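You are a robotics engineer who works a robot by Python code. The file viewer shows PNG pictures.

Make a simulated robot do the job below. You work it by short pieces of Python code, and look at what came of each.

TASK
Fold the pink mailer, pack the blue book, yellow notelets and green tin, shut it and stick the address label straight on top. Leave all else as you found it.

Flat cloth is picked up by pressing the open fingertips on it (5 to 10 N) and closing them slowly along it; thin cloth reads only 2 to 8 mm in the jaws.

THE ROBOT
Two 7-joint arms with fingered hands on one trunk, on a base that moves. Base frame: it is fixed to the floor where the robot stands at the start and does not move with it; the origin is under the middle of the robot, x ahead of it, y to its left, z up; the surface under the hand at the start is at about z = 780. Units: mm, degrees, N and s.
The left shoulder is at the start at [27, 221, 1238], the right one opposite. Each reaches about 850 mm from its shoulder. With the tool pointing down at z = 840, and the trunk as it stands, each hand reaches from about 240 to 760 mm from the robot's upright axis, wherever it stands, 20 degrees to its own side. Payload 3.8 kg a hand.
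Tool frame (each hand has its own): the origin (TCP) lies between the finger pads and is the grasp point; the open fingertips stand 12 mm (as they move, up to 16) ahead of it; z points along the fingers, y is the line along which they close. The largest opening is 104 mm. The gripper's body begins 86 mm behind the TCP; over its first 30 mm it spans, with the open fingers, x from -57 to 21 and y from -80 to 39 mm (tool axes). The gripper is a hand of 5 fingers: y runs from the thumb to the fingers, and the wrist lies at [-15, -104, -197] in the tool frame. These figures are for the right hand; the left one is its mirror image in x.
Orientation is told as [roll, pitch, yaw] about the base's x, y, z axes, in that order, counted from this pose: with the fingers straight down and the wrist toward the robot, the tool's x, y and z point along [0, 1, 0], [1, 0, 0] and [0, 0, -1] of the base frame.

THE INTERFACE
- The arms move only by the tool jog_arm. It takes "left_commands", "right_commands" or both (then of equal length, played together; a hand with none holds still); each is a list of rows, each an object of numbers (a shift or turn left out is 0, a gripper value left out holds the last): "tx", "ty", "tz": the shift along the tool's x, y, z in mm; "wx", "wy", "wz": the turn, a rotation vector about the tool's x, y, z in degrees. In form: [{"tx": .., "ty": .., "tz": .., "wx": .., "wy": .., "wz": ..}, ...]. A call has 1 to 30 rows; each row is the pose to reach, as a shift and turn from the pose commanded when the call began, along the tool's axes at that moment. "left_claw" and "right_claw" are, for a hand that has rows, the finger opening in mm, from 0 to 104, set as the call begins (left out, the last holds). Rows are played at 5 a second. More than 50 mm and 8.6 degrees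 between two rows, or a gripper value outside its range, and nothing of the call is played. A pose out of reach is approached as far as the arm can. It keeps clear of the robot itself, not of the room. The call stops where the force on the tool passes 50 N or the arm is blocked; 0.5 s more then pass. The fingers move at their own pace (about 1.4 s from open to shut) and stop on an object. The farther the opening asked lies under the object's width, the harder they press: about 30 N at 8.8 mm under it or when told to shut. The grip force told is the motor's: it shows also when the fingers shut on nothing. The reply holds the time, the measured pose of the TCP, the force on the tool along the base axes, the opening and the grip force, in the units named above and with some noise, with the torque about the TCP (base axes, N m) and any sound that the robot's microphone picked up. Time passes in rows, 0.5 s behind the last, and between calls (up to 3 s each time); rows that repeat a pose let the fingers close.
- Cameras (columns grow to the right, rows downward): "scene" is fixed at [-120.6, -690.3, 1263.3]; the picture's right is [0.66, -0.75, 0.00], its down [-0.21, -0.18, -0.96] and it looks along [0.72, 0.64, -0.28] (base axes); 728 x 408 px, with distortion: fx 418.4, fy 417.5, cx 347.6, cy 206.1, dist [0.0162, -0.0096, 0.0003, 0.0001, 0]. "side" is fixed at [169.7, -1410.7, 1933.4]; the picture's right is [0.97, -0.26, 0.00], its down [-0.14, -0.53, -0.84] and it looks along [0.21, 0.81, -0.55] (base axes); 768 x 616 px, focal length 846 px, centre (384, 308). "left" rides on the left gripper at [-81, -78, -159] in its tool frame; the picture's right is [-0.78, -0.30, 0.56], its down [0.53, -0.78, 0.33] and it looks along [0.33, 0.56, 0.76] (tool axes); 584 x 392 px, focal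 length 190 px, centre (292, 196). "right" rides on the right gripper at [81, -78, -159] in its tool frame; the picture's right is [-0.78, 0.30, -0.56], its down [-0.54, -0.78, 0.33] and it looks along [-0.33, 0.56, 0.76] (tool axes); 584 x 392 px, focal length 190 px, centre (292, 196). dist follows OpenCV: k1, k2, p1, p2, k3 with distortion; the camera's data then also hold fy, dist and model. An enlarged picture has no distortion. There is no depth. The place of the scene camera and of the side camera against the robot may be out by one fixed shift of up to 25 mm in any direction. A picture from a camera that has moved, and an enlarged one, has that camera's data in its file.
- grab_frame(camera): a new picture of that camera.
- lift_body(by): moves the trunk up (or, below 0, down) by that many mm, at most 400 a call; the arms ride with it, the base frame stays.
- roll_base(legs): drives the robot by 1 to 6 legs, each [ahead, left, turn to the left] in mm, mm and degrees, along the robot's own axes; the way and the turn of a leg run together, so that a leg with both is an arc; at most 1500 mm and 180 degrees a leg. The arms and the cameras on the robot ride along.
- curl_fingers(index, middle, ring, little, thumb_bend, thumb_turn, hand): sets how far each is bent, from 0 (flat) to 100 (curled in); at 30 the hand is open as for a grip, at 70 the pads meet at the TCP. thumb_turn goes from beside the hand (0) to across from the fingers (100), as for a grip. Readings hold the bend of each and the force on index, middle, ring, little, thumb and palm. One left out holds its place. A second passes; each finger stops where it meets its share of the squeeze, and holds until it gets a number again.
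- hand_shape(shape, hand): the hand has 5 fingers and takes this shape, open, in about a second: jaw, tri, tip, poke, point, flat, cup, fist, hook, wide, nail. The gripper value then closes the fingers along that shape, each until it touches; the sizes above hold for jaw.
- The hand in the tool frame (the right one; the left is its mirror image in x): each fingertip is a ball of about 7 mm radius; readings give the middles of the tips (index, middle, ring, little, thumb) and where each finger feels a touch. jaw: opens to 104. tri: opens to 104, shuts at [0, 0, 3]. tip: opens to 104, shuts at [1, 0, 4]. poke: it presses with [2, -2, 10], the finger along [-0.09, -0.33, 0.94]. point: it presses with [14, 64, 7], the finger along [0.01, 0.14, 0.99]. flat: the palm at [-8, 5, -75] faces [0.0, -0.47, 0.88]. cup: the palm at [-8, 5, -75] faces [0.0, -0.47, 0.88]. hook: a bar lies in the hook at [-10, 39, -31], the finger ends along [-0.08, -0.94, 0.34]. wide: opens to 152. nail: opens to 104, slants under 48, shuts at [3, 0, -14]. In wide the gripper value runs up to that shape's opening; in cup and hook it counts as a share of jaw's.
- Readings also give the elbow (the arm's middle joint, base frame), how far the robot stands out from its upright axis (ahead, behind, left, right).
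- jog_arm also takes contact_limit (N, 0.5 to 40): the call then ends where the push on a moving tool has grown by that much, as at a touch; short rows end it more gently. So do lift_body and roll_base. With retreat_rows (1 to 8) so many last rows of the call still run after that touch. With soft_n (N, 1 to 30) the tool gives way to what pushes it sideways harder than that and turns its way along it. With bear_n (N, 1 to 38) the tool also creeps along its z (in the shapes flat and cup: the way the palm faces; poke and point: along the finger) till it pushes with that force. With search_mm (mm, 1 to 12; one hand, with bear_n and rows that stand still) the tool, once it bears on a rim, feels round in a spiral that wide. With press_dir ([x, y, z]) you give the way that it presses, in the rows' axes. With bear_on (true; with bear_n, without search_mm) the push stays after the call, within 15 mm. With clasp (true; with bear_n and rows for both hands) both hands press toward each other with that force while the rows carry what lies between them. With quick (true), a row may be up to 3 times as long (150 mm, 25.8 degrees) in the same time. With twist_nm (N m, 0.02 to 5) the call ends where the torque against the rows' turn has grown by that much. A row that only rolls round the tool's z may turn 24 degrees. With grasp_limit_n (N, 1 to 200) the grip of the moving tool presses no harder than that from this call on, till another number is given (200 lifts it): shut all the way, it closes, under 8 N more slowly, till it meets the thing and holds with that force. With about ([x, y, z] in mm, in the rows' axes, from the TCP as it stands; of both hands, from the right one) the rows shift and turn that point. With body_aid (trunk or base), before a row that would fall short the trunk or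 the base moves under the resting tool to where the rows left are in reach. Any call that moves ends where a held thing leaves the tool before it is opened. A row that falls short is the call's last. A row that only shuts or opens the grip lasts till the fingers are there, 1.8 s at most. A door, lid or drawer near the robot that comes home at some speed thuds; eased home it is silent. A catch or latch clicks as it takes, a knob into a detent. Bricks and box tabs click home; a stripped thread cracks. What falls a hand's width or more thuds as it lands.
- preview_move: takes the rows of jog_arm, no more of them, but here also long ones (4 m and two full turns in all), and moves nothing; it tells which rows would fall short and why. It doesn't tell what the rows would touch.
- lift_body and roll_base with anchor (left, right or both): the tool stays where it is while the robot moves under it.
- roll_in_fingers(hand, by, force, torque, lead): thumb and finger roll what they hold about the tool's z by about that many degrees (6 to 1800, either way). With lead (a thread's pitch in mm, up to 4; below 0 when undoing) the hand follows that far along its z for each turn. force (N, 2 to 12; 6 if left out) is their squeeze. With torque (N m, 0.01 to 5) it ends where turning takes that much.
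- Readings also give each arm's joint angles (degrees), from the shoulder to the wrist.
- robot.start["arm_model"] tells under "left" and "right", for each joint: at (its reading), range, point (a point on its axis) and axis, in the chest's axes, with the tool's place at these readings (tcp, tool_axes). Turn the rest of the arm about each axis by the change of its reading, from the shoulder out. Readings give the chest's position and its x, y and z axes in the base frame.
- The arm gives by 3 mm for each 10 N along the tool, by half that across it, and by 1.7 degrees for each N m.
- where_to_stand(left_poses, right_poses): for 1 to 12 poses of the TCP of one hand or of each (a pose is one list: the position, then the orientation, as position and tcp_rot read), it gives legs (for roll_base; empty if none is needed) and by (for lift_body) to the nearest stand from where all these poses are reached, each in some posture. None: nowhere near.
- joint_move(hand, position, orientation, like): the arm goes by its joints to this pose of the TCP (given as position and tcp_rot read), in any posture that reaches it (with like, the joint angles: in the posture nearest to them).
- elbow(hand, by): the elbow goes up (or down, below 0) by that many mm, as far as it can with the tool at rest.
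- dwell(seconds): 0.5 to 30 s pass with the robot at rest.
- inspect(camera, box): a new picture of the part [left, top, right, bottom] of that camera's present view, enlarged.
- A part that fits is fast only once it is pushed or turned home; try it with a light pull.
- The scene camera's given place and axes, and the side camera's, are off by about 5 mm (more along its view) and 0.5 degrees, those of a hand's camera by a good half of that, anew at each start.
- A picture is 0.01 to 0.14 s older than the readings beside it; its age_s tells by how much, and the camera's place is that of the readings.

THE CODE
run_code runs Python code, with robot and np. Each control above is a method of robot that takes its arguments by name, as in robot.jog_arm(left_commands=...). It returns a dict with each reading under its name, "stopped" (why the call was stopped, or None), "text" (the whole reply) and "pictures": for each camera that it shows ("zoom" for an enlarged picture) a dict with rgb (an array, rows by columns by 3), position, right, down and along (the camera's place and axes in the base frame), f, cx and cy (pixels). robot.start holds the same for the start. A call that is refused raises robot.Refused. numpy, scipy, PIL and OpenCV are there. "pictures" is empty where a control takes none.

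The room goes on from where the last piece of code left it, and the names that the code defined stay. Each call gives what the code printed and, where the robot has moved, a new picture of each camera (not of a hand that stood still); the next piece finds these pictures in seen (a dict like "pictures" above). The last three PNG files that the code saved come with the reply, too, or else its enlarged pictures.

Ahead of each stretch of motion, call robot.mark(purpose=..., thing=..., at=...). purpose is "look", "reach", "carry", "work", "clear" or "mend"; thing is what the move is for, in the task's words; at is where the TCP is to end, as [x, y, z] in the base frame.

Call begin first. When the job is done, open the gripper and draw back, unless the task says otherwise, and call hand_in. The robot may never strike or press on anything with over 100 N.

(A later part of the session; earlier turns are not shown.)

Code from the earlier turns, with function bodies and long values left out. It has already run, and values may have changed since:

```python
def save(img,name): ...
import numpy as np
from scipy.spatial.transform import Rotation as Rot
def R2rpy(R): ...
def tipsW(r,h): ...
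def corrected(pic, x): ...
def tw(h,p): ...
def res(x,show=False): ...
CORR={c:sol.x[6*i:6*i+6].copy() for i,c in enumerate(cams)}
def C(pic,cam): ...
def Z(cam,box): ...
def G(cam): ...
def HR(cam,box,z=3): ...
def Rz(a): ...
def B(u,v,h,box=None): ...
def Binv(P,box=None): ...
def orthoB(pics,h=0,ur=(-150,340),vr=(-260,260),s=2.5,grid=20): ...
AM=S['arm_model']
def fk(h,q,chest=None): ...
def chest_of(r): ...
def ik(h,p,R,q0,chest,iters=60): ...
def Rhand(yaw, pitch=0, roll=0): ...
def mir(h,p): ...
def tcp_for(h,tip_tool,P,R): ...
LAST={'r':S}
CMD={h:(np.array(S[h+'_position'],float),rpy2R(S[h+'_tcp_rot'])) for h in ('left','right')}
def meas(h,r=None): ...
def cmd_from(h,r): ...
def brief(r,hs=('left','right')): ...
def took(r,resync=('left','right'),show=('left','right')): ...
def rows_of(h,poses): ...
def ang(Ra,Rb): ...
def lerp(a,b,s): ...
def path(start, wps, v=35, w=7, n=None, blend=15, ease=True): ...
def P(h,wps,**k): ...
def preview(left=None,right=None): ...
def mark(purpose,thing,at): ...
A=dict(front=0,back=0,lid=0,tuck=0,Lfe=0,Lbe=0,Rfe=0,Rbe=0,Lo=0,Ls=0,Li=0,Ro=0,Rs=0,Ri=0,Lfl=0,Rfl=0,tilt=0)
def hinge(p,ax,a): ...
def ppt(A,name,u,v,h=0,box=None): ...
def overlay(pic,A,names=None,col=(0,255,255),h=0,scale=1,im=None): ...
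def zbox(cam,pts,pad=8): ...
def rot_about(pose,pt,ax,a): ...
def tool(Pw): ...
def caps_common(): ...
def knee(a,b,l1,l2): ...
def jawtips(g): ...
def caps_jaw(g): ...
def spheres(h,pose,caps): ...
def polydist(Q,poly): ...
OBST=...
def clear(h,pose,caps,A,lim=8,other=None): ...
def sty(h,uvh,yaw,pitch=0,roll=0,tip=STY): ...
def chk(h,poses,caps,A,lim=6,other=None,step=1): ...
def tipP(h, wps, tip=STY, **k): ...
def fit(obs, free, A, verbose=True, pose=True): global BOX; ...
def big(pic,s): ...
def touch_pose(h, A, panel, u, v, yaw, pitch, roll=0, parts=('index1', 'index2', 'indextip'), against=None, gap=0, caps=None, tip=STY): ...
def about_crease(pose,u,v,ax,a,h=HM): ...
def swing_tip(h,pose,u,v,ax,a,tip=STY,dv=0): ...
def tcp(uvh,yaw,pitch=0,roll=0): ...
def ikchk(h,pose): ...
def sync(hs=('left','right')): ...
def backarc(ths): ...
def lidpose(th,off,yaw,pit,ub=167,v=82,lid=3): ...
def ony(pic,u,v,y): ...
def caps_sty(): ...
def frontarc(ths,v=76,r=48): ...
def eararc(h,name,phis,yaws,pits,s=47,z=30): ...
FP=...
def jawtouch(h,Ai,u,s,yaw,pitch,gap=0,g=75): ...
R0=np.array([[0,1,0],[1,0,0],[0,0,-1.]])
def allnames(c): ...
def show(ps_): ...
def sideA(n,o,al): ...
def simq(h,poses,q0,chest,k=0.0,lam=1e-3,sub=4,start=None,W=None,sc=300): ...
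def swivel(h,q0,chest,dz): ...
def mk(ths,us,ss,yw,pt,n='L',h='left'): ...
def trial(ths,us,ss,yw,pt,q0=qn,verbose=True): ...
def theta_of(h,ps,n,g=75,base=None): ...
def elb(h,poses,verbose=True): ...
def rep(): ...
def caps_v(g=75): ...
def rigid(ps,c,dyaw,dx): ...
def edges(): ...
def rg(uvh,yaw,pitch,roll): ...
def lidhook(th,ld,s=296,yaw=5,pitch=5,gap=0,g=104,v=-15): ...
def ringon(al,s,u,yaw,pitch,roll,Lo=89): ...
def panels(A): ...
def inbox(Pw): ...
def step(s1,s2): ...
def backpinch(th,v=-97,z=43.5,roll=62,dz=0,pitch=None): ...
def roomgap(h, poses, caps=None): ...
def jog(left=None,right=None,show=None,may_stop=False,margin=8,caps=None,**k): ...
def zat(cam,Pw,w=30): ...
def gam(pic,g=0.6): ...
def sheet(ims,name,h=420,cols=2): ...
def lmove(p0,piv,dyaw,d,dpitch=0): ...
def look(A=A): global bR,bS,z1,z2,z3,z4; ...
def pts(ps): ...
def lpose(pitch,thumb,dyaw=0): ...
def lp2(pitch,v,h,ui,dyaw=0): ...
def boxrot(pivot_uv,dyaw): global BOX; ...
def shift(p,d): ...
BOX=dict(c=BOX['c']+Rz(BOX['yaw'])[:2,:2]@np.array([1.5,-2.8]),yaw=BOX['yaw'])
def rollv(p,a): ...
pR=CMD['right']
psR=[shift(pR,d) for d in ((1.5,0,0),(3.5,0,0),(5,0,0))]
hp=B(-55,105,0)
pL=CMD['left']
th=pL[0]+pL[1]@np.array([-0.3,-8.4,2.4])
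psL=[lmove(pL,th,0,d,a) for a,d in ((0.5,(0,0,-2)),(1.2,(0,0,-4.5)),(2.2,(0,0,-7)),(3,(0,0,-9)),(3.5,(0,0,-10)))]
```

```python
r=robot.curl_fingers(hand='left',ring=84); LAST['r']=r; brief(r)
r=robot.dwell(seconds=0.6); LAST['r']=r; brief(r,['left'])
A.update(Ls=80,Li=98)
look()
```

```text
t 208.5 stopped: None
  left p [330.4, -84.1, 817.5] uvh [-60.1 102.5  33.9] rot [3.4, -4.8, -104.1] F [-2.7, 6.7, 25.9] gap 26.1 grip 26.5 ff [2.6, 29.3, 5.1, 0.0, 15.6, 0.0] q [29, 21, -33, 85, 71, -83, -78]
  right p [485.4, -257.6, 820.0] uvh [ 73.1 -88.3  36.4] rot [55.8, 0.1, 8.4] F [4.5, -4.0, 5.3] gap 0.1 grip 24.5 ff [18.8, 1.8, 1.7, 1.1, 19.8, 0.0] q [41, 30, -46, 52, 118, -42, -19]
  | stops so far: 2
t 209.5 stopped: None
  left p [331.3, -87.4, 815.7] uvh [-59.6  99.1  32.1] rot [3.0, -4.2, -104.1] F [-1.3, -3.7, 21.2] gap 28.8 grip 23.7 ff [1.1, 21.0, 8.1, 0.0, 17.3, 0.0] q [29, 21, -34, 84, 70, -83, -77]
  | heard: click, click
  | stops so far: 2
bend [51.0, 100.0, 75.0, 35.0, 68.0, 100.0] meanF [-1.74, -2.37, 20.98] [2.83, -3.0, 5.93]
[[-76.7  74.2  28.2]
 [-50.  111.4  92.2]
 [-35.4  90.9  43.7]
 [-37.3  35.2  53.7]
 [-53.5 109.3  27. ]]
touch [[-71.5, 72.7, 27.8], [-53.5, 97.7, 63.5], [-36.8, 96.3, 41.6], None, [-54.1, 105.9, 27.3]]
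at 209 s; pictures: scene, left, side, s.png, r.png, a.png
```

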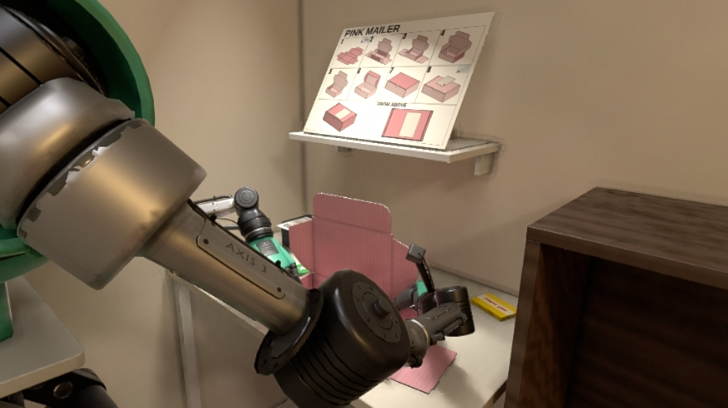

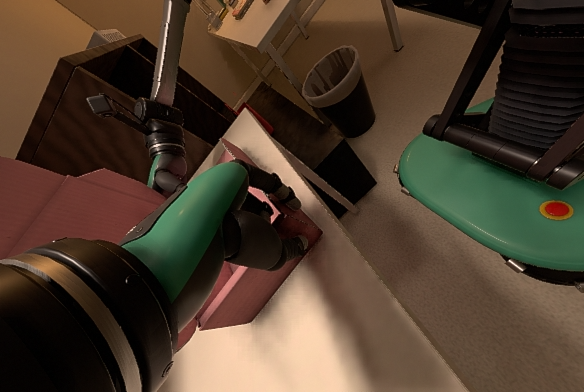

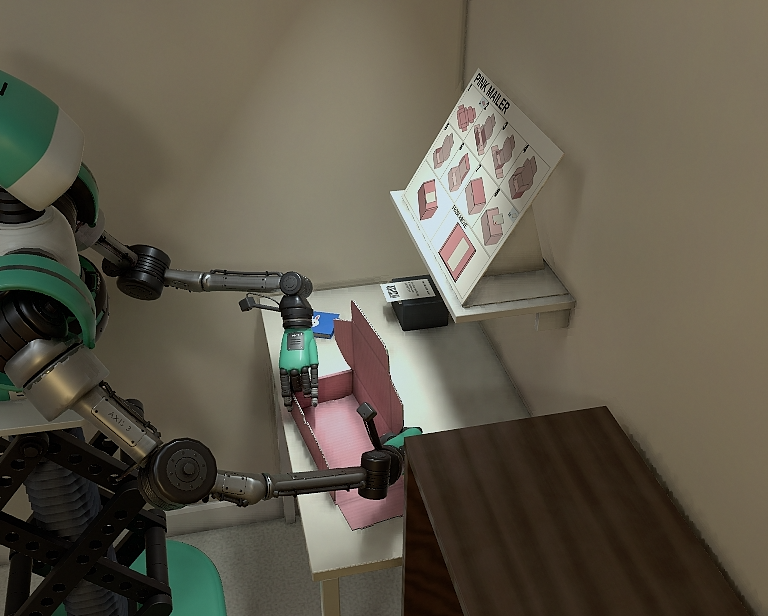

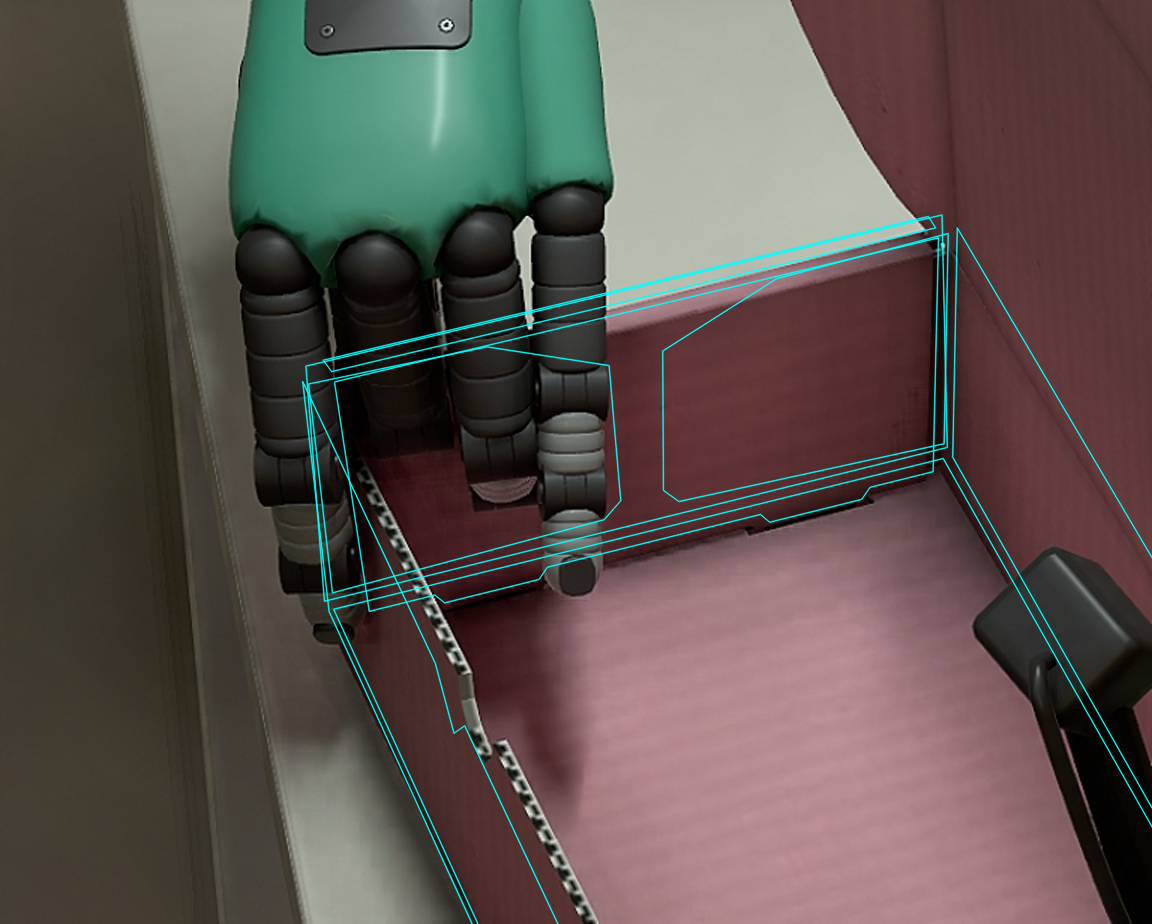

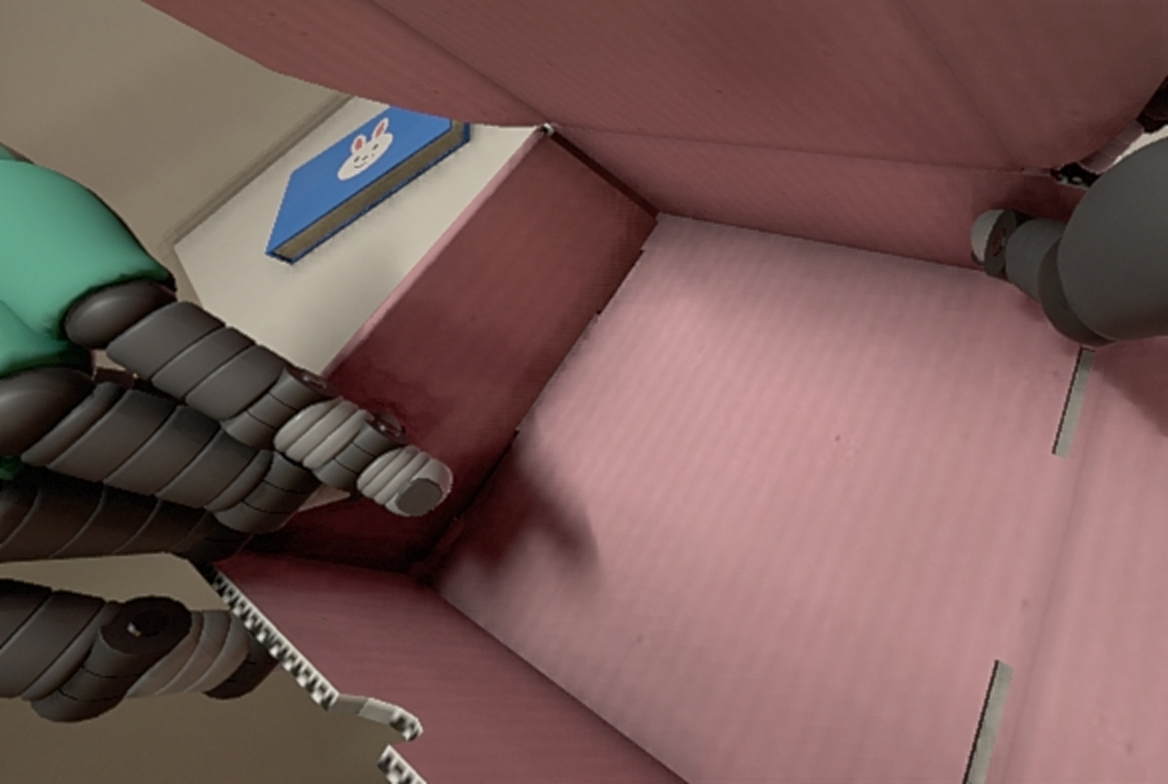

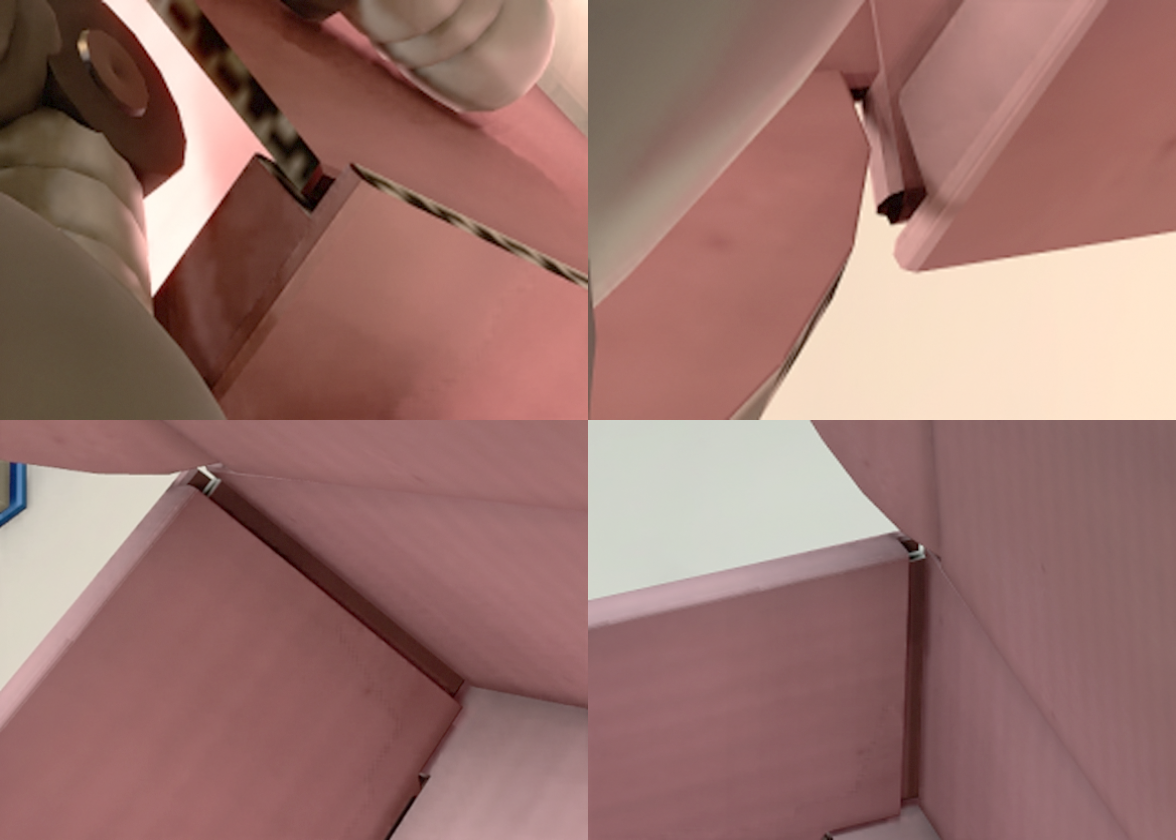

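```python
bS=Z('side',[265,285,425,440]); bS2=Z('side',[275,410,415,535]); bR=G('right'); bC=Z('scene',[270,180,450,300])
save(big(gam(bS,0.8),1.5)['rgb'],'s.png'); save(big(gam(bR,0.8),2)['rgb'],'r.png'); save(big(bC,1.5)['rgb'],'c.png')
```

```text
at 209 s; pictures: s.png, r.png, c.png
```

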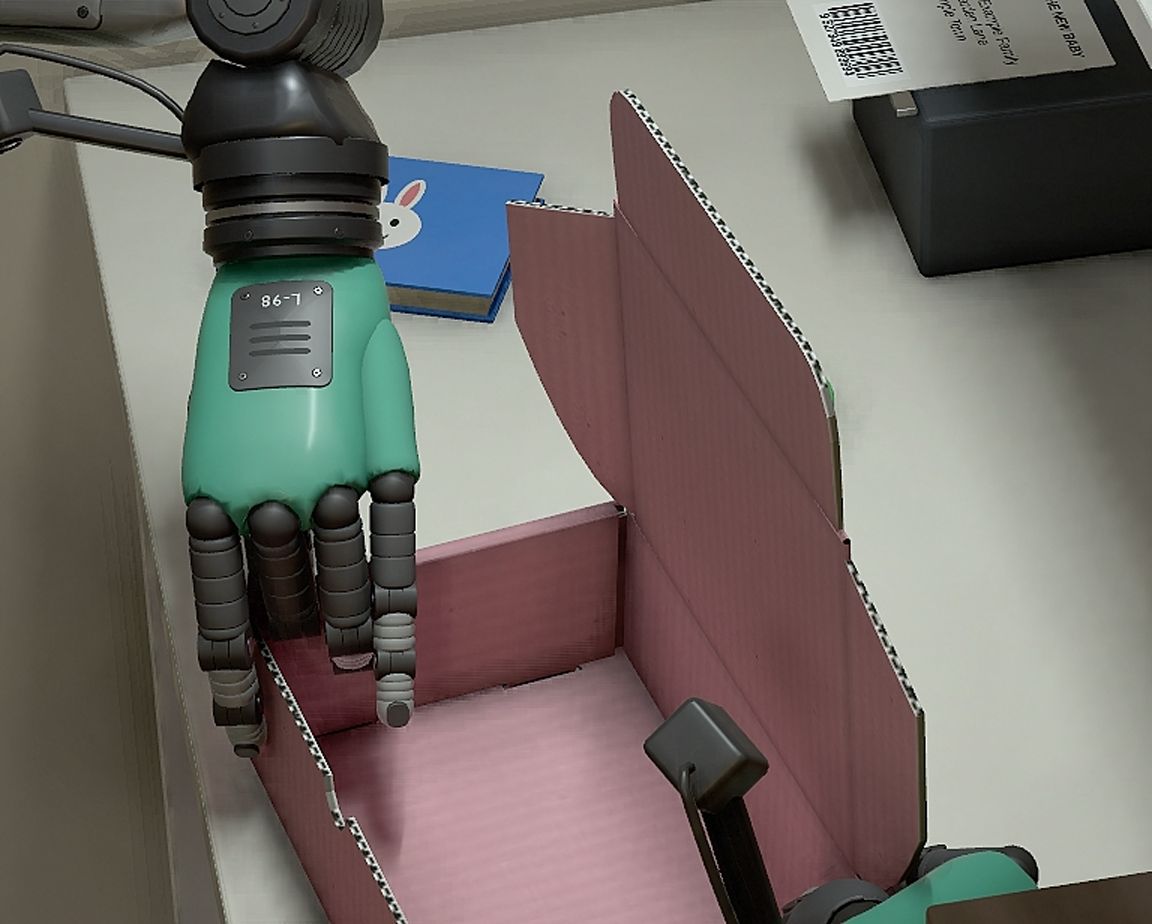

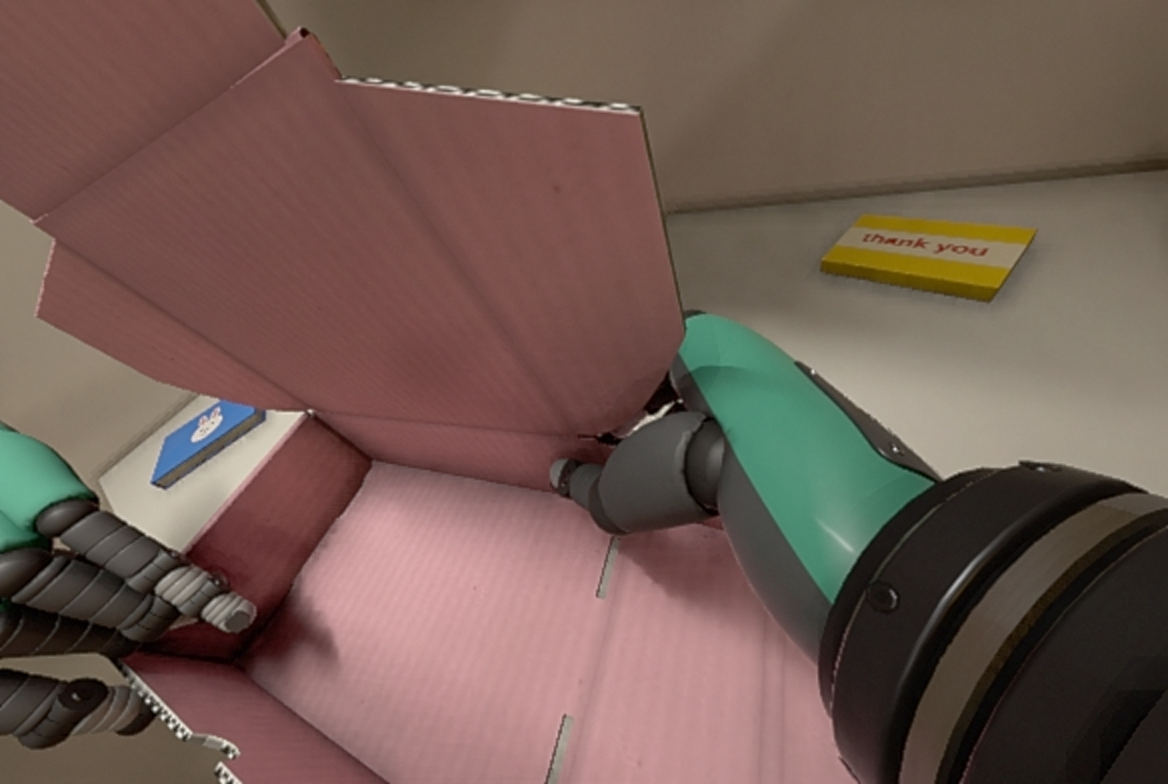

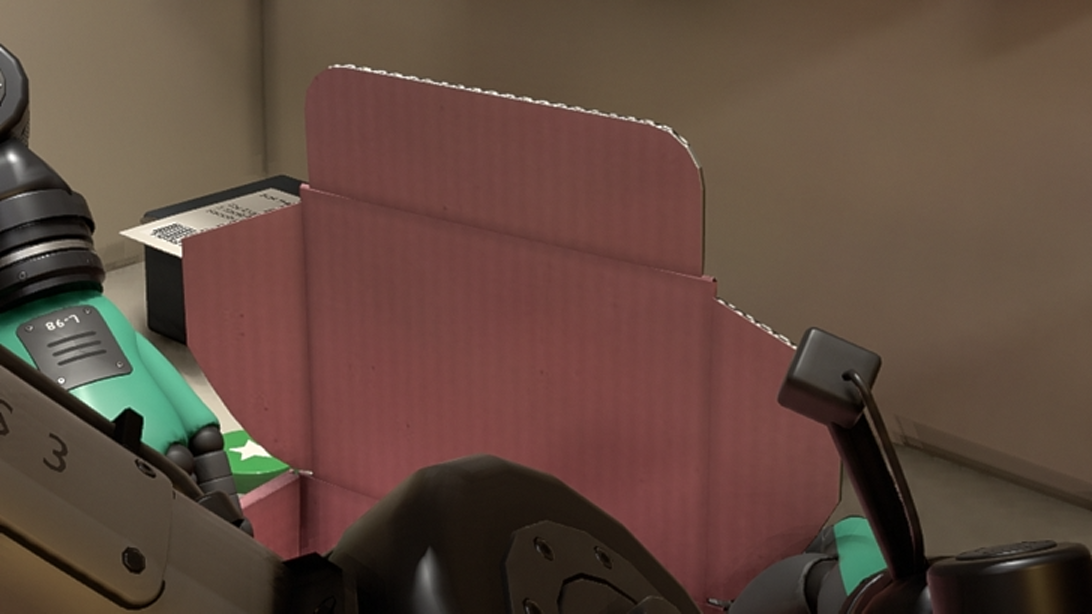

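```python
k=1/1.5; m=0.5
A.update(Lo=90.3,Ls=100,Li=79.7)
obs=[(bS,507*k,203*k,'Lfl',241,150.5,0),(bS,846*k,541*k,'lid',266,-96.5,0),(bS,919*k,712*k,'Rfl',241,-150.5,0),(bS,622*k,648*k,'base',67.5,102.3,0),(bS,326*k,768*k,'front',-132.3,10,-1.5),(bS,352*k,820*k,'front',-132.3,-10,-1.5),(bS,633*k,513*k,'back',131.7,96.5,0),(bS,542*k,678*k,'base',36.5,100,0),
(bR,37*m,315*m,'Lfl',241,150.5,0),(bR,640*m,113*m,'Rfl',241,-150.5,0),(bR,300*m,33*m,'lid',266,-96.5,0),(bR,35*m,221*m,'lid',266,96.5,0),(bR,373*m,461*m,'base',67.5,102.3,0),(bR,607*m,568*m,'base',36.5,-101.5,0),(bR,313*m,411*m,'back',131.7,96.5,0),(bR,580*m,437*m,'back',131.7,-96.5,0),
(bC,182*k,240*k,'Lfl',241,150.5,0),(bC,301*k,186*k,'lid',266,96.5,0),(bC,713*k,280*k,'lid',266,-96.5,0)]
fit(obs,['front','back','lid','Lfl','Rfl'],A); edges()
save(overlay(gam(bS,0.8),A,None,scale=1.5),'s.png'); save(overlay(bS2,A,None,scale=1.5),'s2.png')
print(Binv(ppt(A,'Rfl',200,-110)),Binv(ppt(A,'Rfl',170,-110)),Binv(ppt(A,'Rfl',140,-110)))
print(FP, panels(A)['Ri'][1])
```

```text
c [ 402.  -183.4] yaw 7.93 {'front': np.float64(92.3), 'back': np.float64(86.7), 'lid': np.float64(4.9), 'Lfl': np.float64(24.9), 'Rfl': np.float64(0.1)} err [0.4 0.2 0.7 1.3 2.8 1.9 2.8 0.5 0.9 1.9 0.6 0.5 1.2 1.4 2.  2.2 1.  1.
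 0.9]
table edge u at v: [(107, -85.1), (0, -103.2), (-107, -121.3), (-210, -138.7)]
[  69.2627838  -109.99832616  129.32997893] [  70.0709442  -109.99832616   99.34086629] [  70.8791046  -109.99832616   69.35175365]
('index1', 'index2', 'indextip', 'middle1', 'middle2', 'middletip', 'ring1', 'ring2', 'ringtip', 'little1', 'little2', 'littletip') [(-66.7, -177), (-63.5, -238.8), (-49, -238.8), (-47, -241.5), (-26, -241.5), (-24, -238.8), (24, -238.8), (26, -241.5), (47, -241.5), (49, -238.8), (63.5, -238.8), (66.7, -177)]
at 209 s; pictures: s.png, s2.png
```

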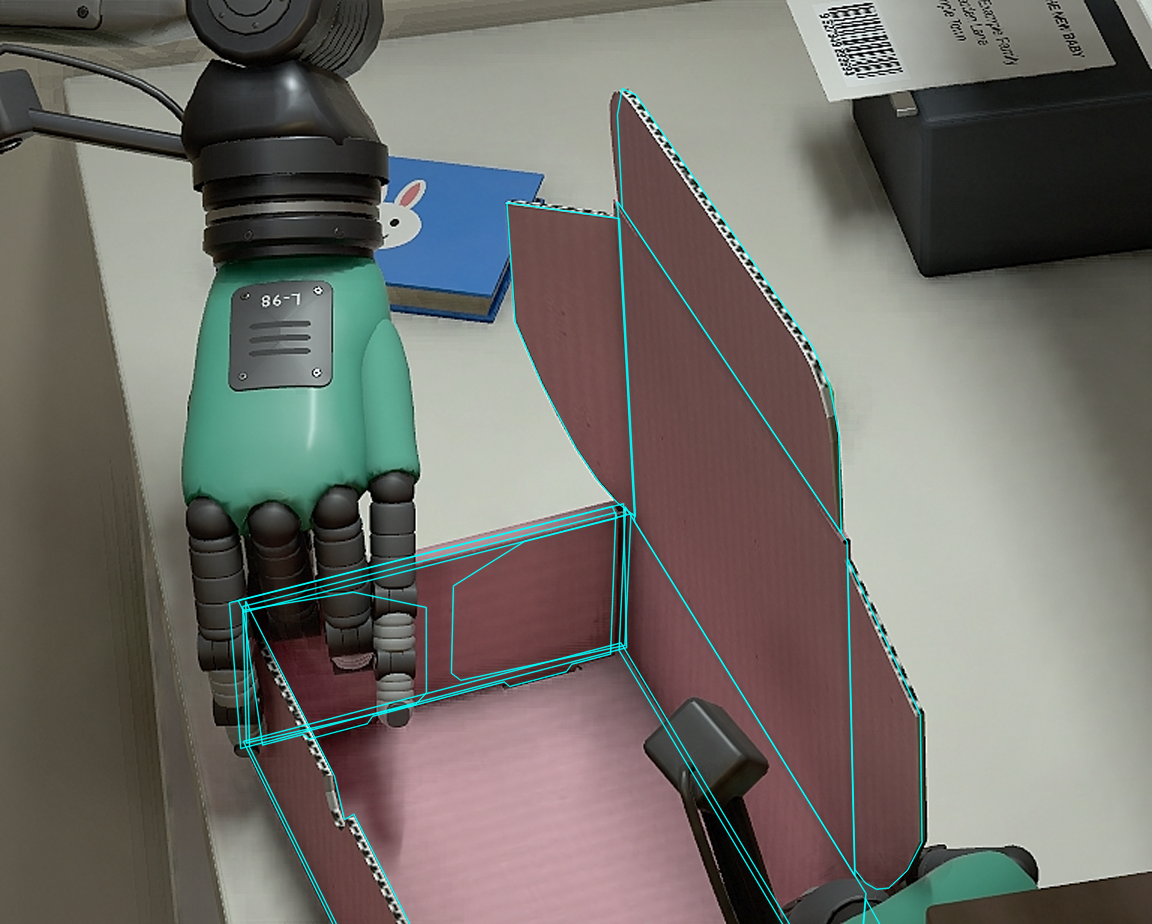

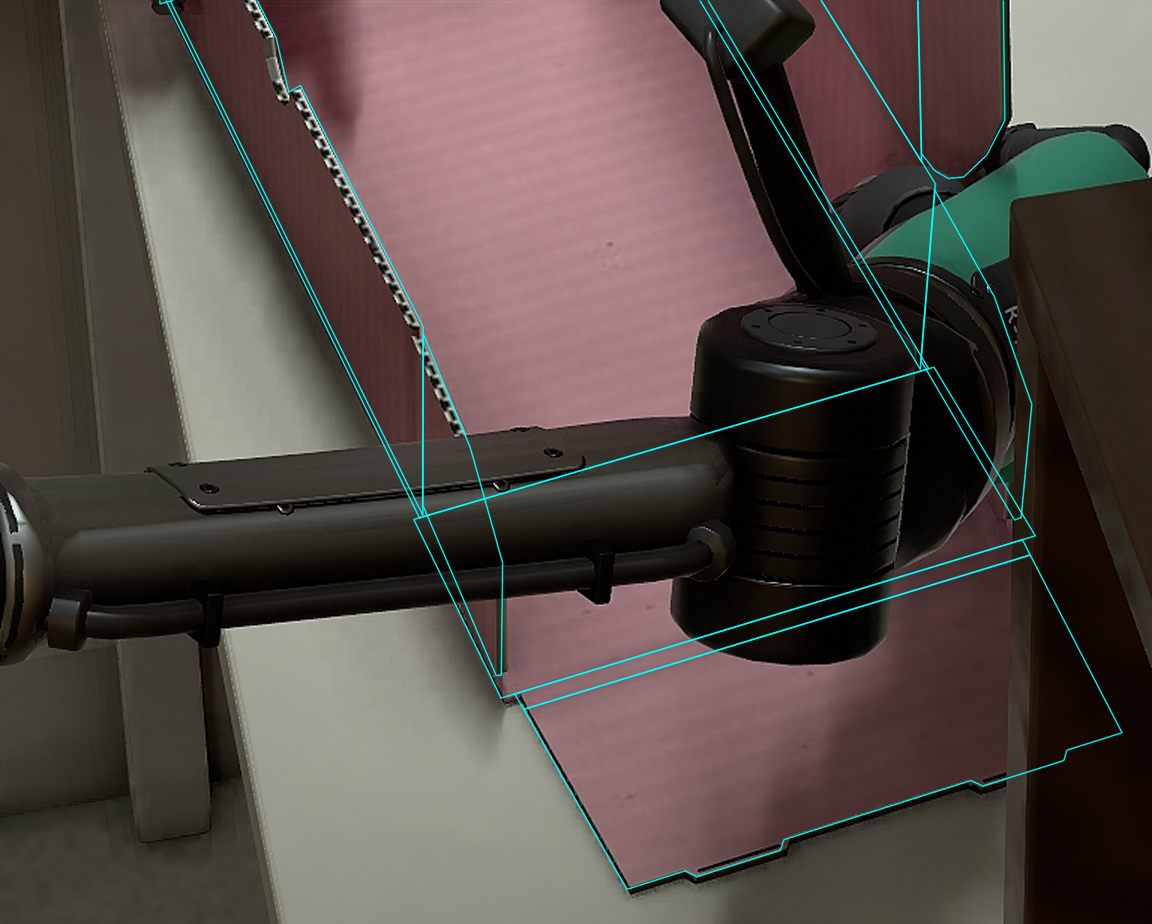

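```python
BOX0=dict(c=BOX['c'].copy(),yaw=BOX['yaw']); BOX1=dict(c=np.array([359.,-180.]),yaw=-12.)
def carry(p,b0,b1,s=1):
    b=dict(c=b0['c']+(b1['c']-b0['c'])*s,yaw=b0['yaw']+(b1['yaw']-b0['yaw'])*s)
    return (B(*Binv(p[0],b0),b),Rz(b['yaw']-b0['yaw'])@p[1])
r=LAST['r']; ch=chest_of(r)
def chain(h,poses,q0=None,tag=''):
    o=simq(h,poses,q0 if q0 is not None else LAST['r'][h+'_joint angles'],ch)
    E=np.array([e for _,e in o]); Q=np.array([q for q,_ in o]); lim=np.array(AM[h]['range']); mg=np.minimum(Q-lim[:,0],lim[:,1]-Q).min(0)
    err=max(np.linalg.norm(fk(h,q,ch)[0]-p[0]) for q,p in zip(Q,poses))
    print(tag,len(poses),'elbow',E.min(0).round(),E.max(0).round(),'q',Q[-1].round(0),'margin',mg.round(0),'err',round(err,1),'maxstep',np.abs(np.diff(Q,axis=0)).max().round(0) if len(Q)>1 else 0)
    return Q[-1]
mR=meas('right',r)
R1=[carry(mR,BOX0,BOX1,s) for s in np.linspace(0.1,1,10)]
q1=chain('right',R1,tag='R1')
BOX=dict(BOX1); edges()
G50=jawtips(50); 
def earpt(back,phi,s=42,h=44,off=8.5):
    sg=1 if back else -1; th=np.radians(A['back' if back else 'front']); u0=sg*(69+(h+1.5)/np.tan(th)); f=np.radians(phi)
    return (u0-sg*s*np.sin(f)+sg*off*np.cos(f),-105.3-s*np.cos(f)-off*np.sin(f),h)
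def ear_back(phi,roll=54,**k): return sty('right',earpt(True,phi,**k),0,0,roll,G50[0])
def ear_front(phi,roll=54,**k): return sty('right',earpt(False,phi,**dict(dict(off=9.8,h=40),**k)),0,0,roll,G50[4])
R2w=[ear_back(-12)]+[ear_back(p) for p in (0,20,40,60,80,100,112,122)]
R2=path(R1[-1],R2w,v=18,w=7,blend=0)
q2=chain('right',R2,q1,'R2'); chk('right',R2w,caps_jaw(50),[dict(A,Rbe=max(0,p)) for p in (-12,0,20,40,60,80,100,112,122)],lim=5)
R3w=[sty('right',(-42,-160,46),0,0,54,G50[4]),sty('right',(-66,-190,46),0,0,54,G50[4]),sty('right',(-88,-172,43),0,0,54,G50[4])]+[ear_front(p) for p in (-5,20,40,60,80,100,112,122)]
R3=path(R2[-1],R3w,v=22,w=7,blend=0)
q3=chain('right',R3,q2,'R3'); chk('right',R3w,caps_jaw(50),[dict(A,Rbe=96,Rfe=max(0,p)) for p in (0,0,0,-5,20,40,60,80,100,112,122)],lim=5)
A5=dict(A,Rbe=95,Rfe=95)
ths=[0,5,12,20,29,33,40,48,56,64,72,79,85,90]
print('old', [ (n, globals()[n]) for n in ('us','ss','yw','pt') if n in globals()])
BOX=dict(BOX0)
```

```text
R1 10 elbow [  33. -588. 1034.] [  92. -499. 1094.] q [ 42.  56. -79.  91. 111.   5.  19.] margin [ 94.  55.  68.  53.  47.  77. 153.] err 0.0 maxstep 16.0
table edge u at v: [(107, -79.2), (0, -59.6), (-107, -40.1), (-210, -21.3)]
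R2 11 elbow [ -31. -624. 1079.] [  43. -592. 1118.] q [ 36.  65. -79. 107. 134.  14.  -8.] margin [ 77.  78.  68.  36.  30. 101. 149.] err 0.0 maxstep 13.0
1 {'indextip|Rbe': -0.0, 'middletip|Rbe': 0.8, 'ringtip|Rbe': 2.4, 'index2|Rbe': 2.4}
2 {'indextip|Rbe': 0.0, 'middletip|Rbe': 4.1}
3 {'indextip|Rbe': 0.0}
4 {'indextip|Rbe': 0.0}
5 {'indextip|Rbe': 0.0}
6 {'indextip|Rbe': -0.0}
7 {'indextip|Rbe': -0.0}
8 {'indextip|Rbe': -0.0, 'index2|Rbe': 4.8}
R3 14 elbow [ -48. -645. 1111.] [  17. -613. 1159.] q [ 37.  64. -79. 106. 136.  14. -10.] margin [ 75.  68.  68.  29.  28. 100. 132.] err 0.0 maxstep 17.0
3 {'thumbtip|Rfe': 3.6}
4 {'thumbtip|Rfe': 0.0}
5 {'thumbtip|Rfe': 0.0}
6 {'thumbtip|Rfe': 0.0}
7 {'thumbtip|Rfe': 0.0}
8 {'indextip|Rbe': -7.0, 'thumbtip|Rfe': -0.0, 'index2|Rbe': 0.1, 'middletip|Rbe': 2.4}
9 {'index2|Rbe': -7.5, 'middletip|Rbe': -6.5, 'indextip|Rbe': -0.8, 'thumbtip|Rfe': -0.0, 'middle2|Rbe': 0.5}
10 {'index2|Rbe': -7.5, 'middle2|Rbe': -6.5, 'middletip|Rbe': -3.4, 'ringtip|Rbe': -1.0, 'thumbtip|Rfe': -0.0}
old [('us', [-50, -49, -47, -44, -41, -37, -33, -29, -26, -23, -20, -18, -16]), ('ss', [36, 37, 38, 40, 42, 43, 44, 45, 45, 45, 45, 45, 45]), ('yw', [28, 26, 25, 27, 36, 50, 65, 79, 90]), ('pt', [-37, -29, -21, -13, -7, -3, -1, 0, 0])]
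at 209 s; pictures: none, as the robot has not moved
```

```python
BOX=dict(BOX1)
A5=dict(A,Rbe=95,Rfe=95)
def liftplan(A5):
    ths=[0,5,12,20,29,38,48,58,68,77,85,90]
    us=[-50,-50,-49,-47,-44,-41,-37,-33,-29,-26,-24,-23]
    ss=[36,36,37,38,40,41,42,42,41,39,36,33]
    yw=[6,8,12,18,26,35,45,56,67,77,85,90]
    pt=[-64,-62,-58,-53,-47,-41,-35,-30,-26,-23,-21,-20]
    AA=[dict(A5,Ro=t) for t in ths]
    return [jawtouch('right',a,u,s,y,p) for a,u,s,y,p in zip(AA,us,ss,yw,pt)],AA
LF,AA=liftplan(A5)
pre=(LF[0][0]+np.array([0,0,-9.]),LF[0][1]); pre0=(pre[0]+Rz(BOX['yaw'])@np.array([-32,0,-3.]),pre[1])
print('pre',Binv(pre[0]).round(1))
R4w=[tcp((-8,-160,55),0,-5,48),tcp((-85,-205,40),3,-35,22),pre0,pre]
R4=path(R3[-1],R4w,v=35,w=7.5,blend=25)
q4=chain('right',R4,q3,'R4'); chk('right',R4,caps_jaw(75),A5,lim=5)
R5=path(R4[-1],LF,v=16,w=7,blend=0)
q5=chain('right',R5,q4,'R5'); chk('right',LF,caps_jaw(75),AA,lim=5)
T32=jawtips(32)[0]
def rtip(w,h,pitch,u=-24): return sty('right',(u,-w,h),90,pitch,0,T32)
RW=[(88,98,-20,15),(82,91,-20,40),(77,81.5,-20,70),(73.5,72.5,-19,90),(68,65,-17,100),(66,58,-14,110),(65,45,-8,128),(65,36,-3,138)]
R6w=[rtip(w,h,p) for w,h,p,_ in RW]
R6=path(R5[-1],R6w,v=9,w=5,blend=0)
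q6=chain('right',R6,q5,'R6'); chk('right',R6w,caps_jaw(32),[dict(A5,Ro=90,Rs=min(97,a*0.75),Ri=a-min(97,a*0.75)) for *_,a in RW],lim=6)
print([Binv(p[0]+p[1]@jawtips(32)[4]).round(1).tolist() for p in R6w])
print('tip at end of lift',Binv(LF[-1][0]+LF[-1][1]@jawtips(75)[0]).round(1),Binv(LF[-1][0]+LF[-1][1]@T32).round(1))
BOX=dict(BOX0)
```

```text
pre [ -72.3 -221.4  -74.7]
R4 14 elbow [ -47. -643.  990.] [   8. -520. 1159.] q [ 11.  38. -87.  70.  93.  93. -33.] margin [ 75.  61.  58.  21.  30.  21. 136.] err 0.0 maxstep 14.0
0 {'indextip|Rbe': -7.0, 'thumbtip|Rfe': -5.3, 'index2|Rbe': -0.7, 'middletip|Rbe': 1.6}
9 {'middletip|Ri': 3.8, 'ringtip|Ri': 4.9}
10 {'ringtip|Ri': 0.6, 'middletip|Ri': 0.9, 'indextip|Ri': 1.2, 'middle2|Ri': 3.5}
R5 17 elbow [ -50. -654.  995.] [  31. -527. 1205.] q [ 64.  72. -91. 101. -36.  39.  87.] margin [77. 59. 56. 27. 71. 22. 85.] err 0.0 maxstep 30.0
0 {'middle2|Ri': -0.2}
1 {'middle2|Ri': -0.0, 'index2|Ri': 4.7}
2 {'middle2|Ri': -0.0, 'middle1|Ri': 3.2}
3 {'index2|Ri': -0.1, 'middle2|Ri': 1.0, 'middle1|Ri': 3.4, 'index1|Ri': 4.8}
4 {'index2|Ri': -0.0, 'index1|Ri': -0.0}
5 {'index2|Ri': -0.2, 'index1|Ri': 3.0}
6 {'index2|Ri': -0.2}
7 {'index2|Ri': -0.1}
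8 {'index2|Ri': -0.1, 'indextip|Ri': 2.0, 'middle2|Ri': 3.1}
9 {'indextip|Ri': -0.0, 'index2|Ri': 0.1, 'middle2|Ri': 0.5, 'middletip|Ri': 3.7}
10 {'indextip|Ri': 0.0, 'middle2|Ri': 0.6, 'index2|Ri': 1.3, 'middletip|Ri': 1.4, 'ringtip|Ri': 3.0, 'ring2|Ri': 3.6}
11 {'middletip|Ri': -0.1, 'indextip|Ri': 0.0, 'middle2|Ri': 0.1, 'ringtip|Ri': 0.4, 'ring2|Ri': 1.8, 'index2|Ri': 2.1}
R6 14 elbow [  33. -630. 1159.] [ 117. -580. 1184.] q [  81.   53. -113.   99.  -67.   28.  125.] margin [89. 75. 34. 42. 97. 76. 47.] err 0.0 maxstep 10.0
0 {'little2|Ri': -7.5, 'littletip|Ri': -7.0, 'index2|Ri': -5.2, 'ring2|Ri': -2.9, 'ringtip|Ri': -0.1, 'middle2|Ri': -0.0}
1 {'ringtip|Ri': -7.0, 'indextip|Ri': -6.4, 'middle2|Ri': -6.3, 'middletip|Ri': -6.1, 'index2|Ri': -4.8, 'ring2|Ri': -2.7}
2 {'middletip|Ri': -3.2, 'indextip|Ri': -2.9, 'ringtip|Ri': 1.1, 'thumbtip|Ro': 4.9, 'thumbtip|Rs': 5.2, 'middle2|Ri': 5.8}
3 {'middletip|Ri': -1.1, 'indextip|Ri': -0.8, 'thumbtip|Ro': 1.2, 'ringtip|Ri': 3.3, 'thumbtip|Rs': 3.6}
4 {'thumbtip|Ro': -3.9, 'middletip|Ri': -2.0, 'indextip|Ri': -1.7, 'ringtip|Ri': 2.3, 'thumbtip|Rfe': 2.5, 'thumbtip|Rs': 2.7}
5 {'thumbtip|Ro': -5.3, 'middletip|Ri': -1.6, 'indextip|Ri': -1.3, 'thumbtip|Rfe': 1.0, 'ringtip|Ri': 2.5, 'thumb1|Ro': 3.9}
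6 {'thumbtip|Ro': -5.4, 'middletip|Ri': 0.5, 'indextip|Ri': 0.7, 'thumbtip|Rfe': 0.9, 'thumb1|Ro': 0.9, 'thumb1|Rs': 2.3}
7 {'thumbtip|Ro': -5.1, 'thumb1|Ro': -0.7, 'thumbtip|Rfe': 1.2, 'thumb1|Rs': 1.3, 'middletip|Ri': 1.3, 'indextip|Ri': 1.5}
[[-18.0, -132.5, 82.9], [-18.0, -126.5, 75.9], [-18.0, -121.5, 66.4], [-18.0, -118.3, 58.1], [-18.0, -113.2, 52.2], [-18.0, -111.8, 47.6], [-18.0, -111.7, 39.4], [-18.0, -112.0, 34.5]]
tip at end of lift [ -23.  -115.8  101.2] [ -23.  -136.    93.8]
at 209 s; pictures: none, as the robot has not moved
```

```python
import inspect as _i
ps=G('side'); pc=G('scene')
z1=Z('side',[235,270,475,462]); z2=Z('scene',[250,150,520,330])
save(big(ps,1) if False else ps['rgb'],'a.png') if False else None
ims=[z1['rgb'],z2['rgb']]
from PIL import Image
Image.fromarray(z1['rgb']).save('z1.png'); Image.fromarray(z2['rgb']).save('z2.png'); Image.fromarray(ps['rgb']).save('z3.png')
```

```text
at 209 s; pictures: z1.png, z2.png, z3.png
```

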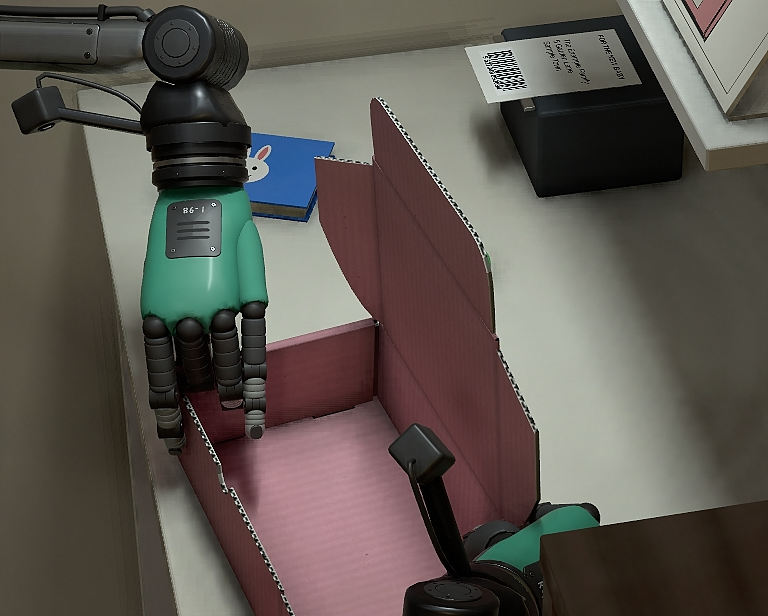

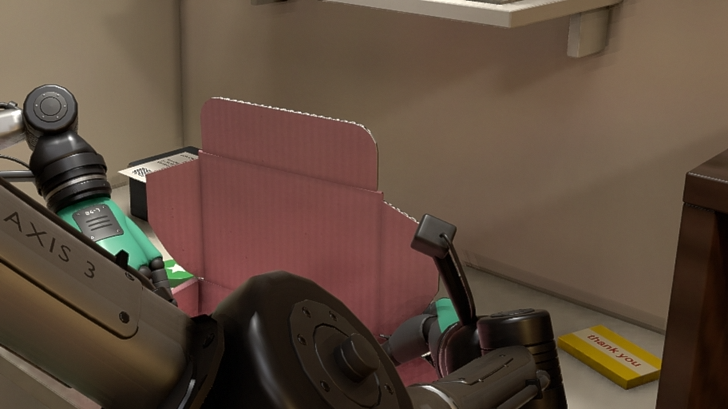

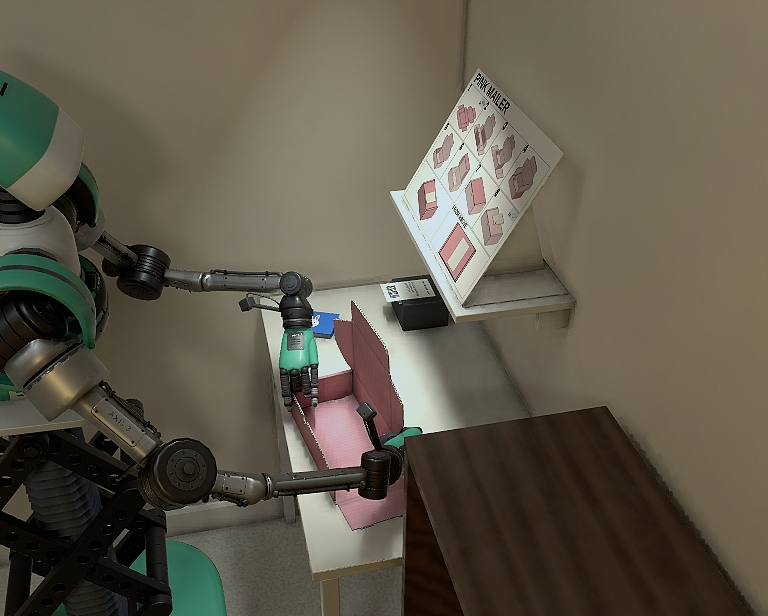

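```python
def R2rpy_(R):
    return Rot.from_matrix(R@R0.T).as_euler('xyz',degrees=True)
def showp(ps,box=None,tag=''):
    print(tag)
    for p,R in ps: print('  ',Binv(p,box).round(1),R2rpy_(R).round(0))
for n in ['R2w','R3w','R4w','R6w','LF']:
    v=globals().get(n)
    try: showp(v,BOX1,n)
    except Exception as e: print(n,e,type(v))
for n in ['pre','pre0','RW']:
    v=globals().get(n); print(n,type(v), (Binv(v[0],BOX1).round(1),R2rpy_(v[1]).round(0)) if isinstance(v,tuple) else v)
print(G50,T32,A5,OBST,FP,CORR)
r=LAST['r']; brief(r); print(Binv(tipsW(r,'left')).round(1)); print(Binv(tipsW(r,'right')).round(1)); print(r.keys())
```

```text
R2w
   [  56.7 -151.4   41.5] [ 54.   0. -12.]
   [  48.1 -154.1   41.5] [ 54.   0. -12.]
   [  33.3 -154.4   41.5] [ 54.   0. -12.]
   [  19.1 -149.7   41.5] [ 54.   0. -12.]
   [   7.5 -140.4   41.5] [ 54.   0. -12.]
   [  -0.3 -127.7   41.5] [ 54.   0. -12.]
   [  -3.2 -113.1   41.5] [ 54.   0. -12.]
   [  -2.5 -104.2   41.5] [ 54.   0. -12.]
   [ -0.5 -97.   41.5] [ 54.   0. -12.]
R3w
   [  -9.  -162.4   47.8] [ 54.   0. -12.]
   [ -33.  -192.4   47.8] [ 54.   0. -12.]
   [ -55.  -174.4   44.8] [ 54.   0. -12.]
   [ -47.7 -148.7   41.8] [ 54.   0. -12.]
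   [ -29.2 -150.5   41.8] [ 54.   0. -12.]
   [ -14.8 -146.2   41.8] [ 54.   0. -12.]
   [  -2.8 -137.2   41.8] [ 54.   0. -12.]
   [   5.3 -124.7   41.8] [ 54.   0. -12.]
   [   8.7 -110.1   41.8] [ 54.   0. -12.]
   [   8.3 -101.1   41.8] [ 54.   0. -12.]
   [  6.5 -93.8  41.8] [ 54.   0. -12.]
R4w
   [  -8. -160.   55.] [ 48.  -5. -12.]
   [ -85. -205.   40.] [ 22. -35.  -9.]
   [-104.3 -221.4  -77.7] [  0. -64.  -6.]
   [ -72.3 -221.4  -74.7] [  0. -64.  -6.]
R6w
   [ -18.  -111.    93.9] [  0. -20.  78.]
   [ -18.  -105.    86.9] [  0. -20.  78.]
   [ -18.  -100.    77.4] [  0. -20.  78.]
   [-18.  -96.5  68.8] [  0. -19.  78.]
   [-18.  -91.2  62.1] [ -0. -17.  78.]
   [-18.  -89.3  56.3] [  0. -14.  78.]
   [-18.  -88.3  45.8] [ 0. -8. 78.]
   [-18.  -88.2  38.8] [-0. -3. 78.]
LF
   [ -72.3 -221.4  -65.7] [  0. -64.  -6.]
   [ -73.4 -224.2  -55.6] [ -0. -62.  -4.]
   [ -74.1 -229.1  -42.8] [  0. -58.   0.]
   [ -73.7 -232.   -21.3] [  0. -53.   6.]
   [ -71.3 -237.    -3.1] [  0. -47.  14.]
   [ -67.2 -234.1   22.7] [  0. -41.  23.]
   [ -60.2 -227.1   47.2] [ -0. -35.  33.]
   [ -50.7 -215.3   67. ] [ -0. -30.  44.]
   [ -39.8 -199.3   81.3] [ -0. -26.  55.]
   [ -29.7 -182.8   88.8] [ -0. -23.  65.]
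   [ -21.8 -168.3   90.8] [  0. -21.  73.]
   [ -17.  -159.    89.7] [  0. -20.  78.]
pre <class 'tuple'> (array([ -72.3, -221.4,  -74.7]), array([  0., -64.,  -6.]))
pre0 <class 'tuple'> (array([-104.3, -221.4,  -77.7]), array([  0., -64.,  -6.]))
RW <class 'list'> [(88, 98, -20, 15), (82, 91, -20, 40), (77, 81.5, -20, 70), (73.5, 72.5, -19, 90), (68, 65, -17, 100), (66, 58, -14, 110), (65, 45, -8, 128), (65, 36, -3, 138)]
[array([ 6., 32.,  4.]), array([-11. ,  32. ,   4.3]), array([-27.,  33.,   0.]), array([-42.        ,  32.59615385, -13.61797337]), array([  0., -33.,   3.])] [ 6. 23.  4.] {'front': np.float64(92.32565576204632), 'back': np.float64(86.69279629035087), 'lid': np.float64(4.850863115542131), 'tuck': 0, 'Lfe': 90, 'Lbe': 90, 'Rfe': 95, 'Rbe': 95, 'Lo': 90.3, 'Ls': 100, 'Li': 79.7, 'Ro': 0, 'Rs': 0, 'Ri': 0, 'Lfl': np.float64(24.915389046640616), 'Rfl': np.float64(0.06361809606455142), 'tilt': 0, 'edge': -48.7, 'rx': 0, 'ry': 0} {'table': ((299, -499, 750), (790, 345, 780.5)), 'shelf': ((580, -328, 1108), (795, 160, 1400)), 'cab': ((430, -1300, 0), (790, -524, 1071)), 'wallL': ((-500, 345, 0), (800, 500, 2000)), 'wallB': ((785, -900, 0), (900, 500, 2000)), 'disp': ((585, 118, 780), (745, 245, 857)), 'tin': ((509, 20, 780), (563, 75, 794)), 'book': ((352, 133, 780), (488, 257, 795)), 'notes': ((657, -445, 780), (744, -340, 792))} ('index1', 'index2', 'indextip', 'middle1', 'middle2', 'middletip', 'ring1', 'ring2', 'ringtip', 'little1', 'little2', 'littletip') {'right': array([ 2.91723696,  2.26327341,  5.72382276,  0.04416393,  0.03901421,
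       -0.10113362]), 'left': array([ 0.04625526,  1.78502339,  3.05871834, -0.2009096 ,  0.03330364,
       -0.08336689]), 'scene': array([ 6.10362694, 12.08055813, -5.52528742, -0.39081366, -0.4509156 ,
       -0.68188742]), 'side': array([ 0.74272313, 12.27884179, 11.19707586, -0.53626194, -0.14798446,
       -0.26904354])}
t 209.5 stopped: None
  left p [331.3, -87.4, 815.7] uvh [-56.8 104.8  32.1] rot [3.0, -4.2, -104.1] F [-1.3, -3.7, 21.2] gap 28.8 grip 23.7 ff [1.1, 21.0, 8.1, 0.0, 17.3, 0.0] q [29, 21, -34, 84, 70, -83, -77]
  right p [485.1, -257.8, 819.9] uvh [ 72.  -85.2  36.3] rot [56.0, 0.1, 8.6] F [2.9, -3.0, 5.6] gap 0.1 grip 24.3 ff [17.7, 1.7, 2.0, 1.4, 20.5, 0.0] q [41, 30, -46, 53, 118, -42, -19]
  | heard: click, click
  | stops so far: 2
[[-74.4  80.2  28.2]
 [-47.  116.9  92.2]
 [-32.8  96.1  43.7]
 [-35.8  40.5  53.7]
 [-50.5 114.9  27. ]]
[[  75.3  -78.6   38.6]
 [  76.3  -87.5   25.7]
 [  76.2 -100.5   13. ]
 [  74.2 -118.1    7.6]
 [  63.6  -83.1   34.5]]
dict_keys(['stopped', 'text', 't', 'left_position', 'left_tcp_rot', 'left_force', 'left_mean force', 'left_wrist_torque', 'left_finger_gap', 'left_gripper_force', 'left_shape', 'left_bend', 'left_finger forces', 'left_fingertips', 'left_touch', 'left_joint angles', 'left_elbow', 'right_position', 'right_tcp_rot', 'right_force', 'right_mean force', 'right_wrist_torque', 'right_finger_gap', 'right_gripper_force', 'right_shape', 'right_bend', 'right_finger forces', 'right_fingertips', 'right_touch', 'right_joint angles', 'right_elbow', 'trunk travel left (down, up)', 'robot x, y, heading', 'stands out', 'chest position', 'chest axes', 'heard', 'stops so far', 'pictures'])
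at 209 s; pictures: none, as the robot has not moved
```

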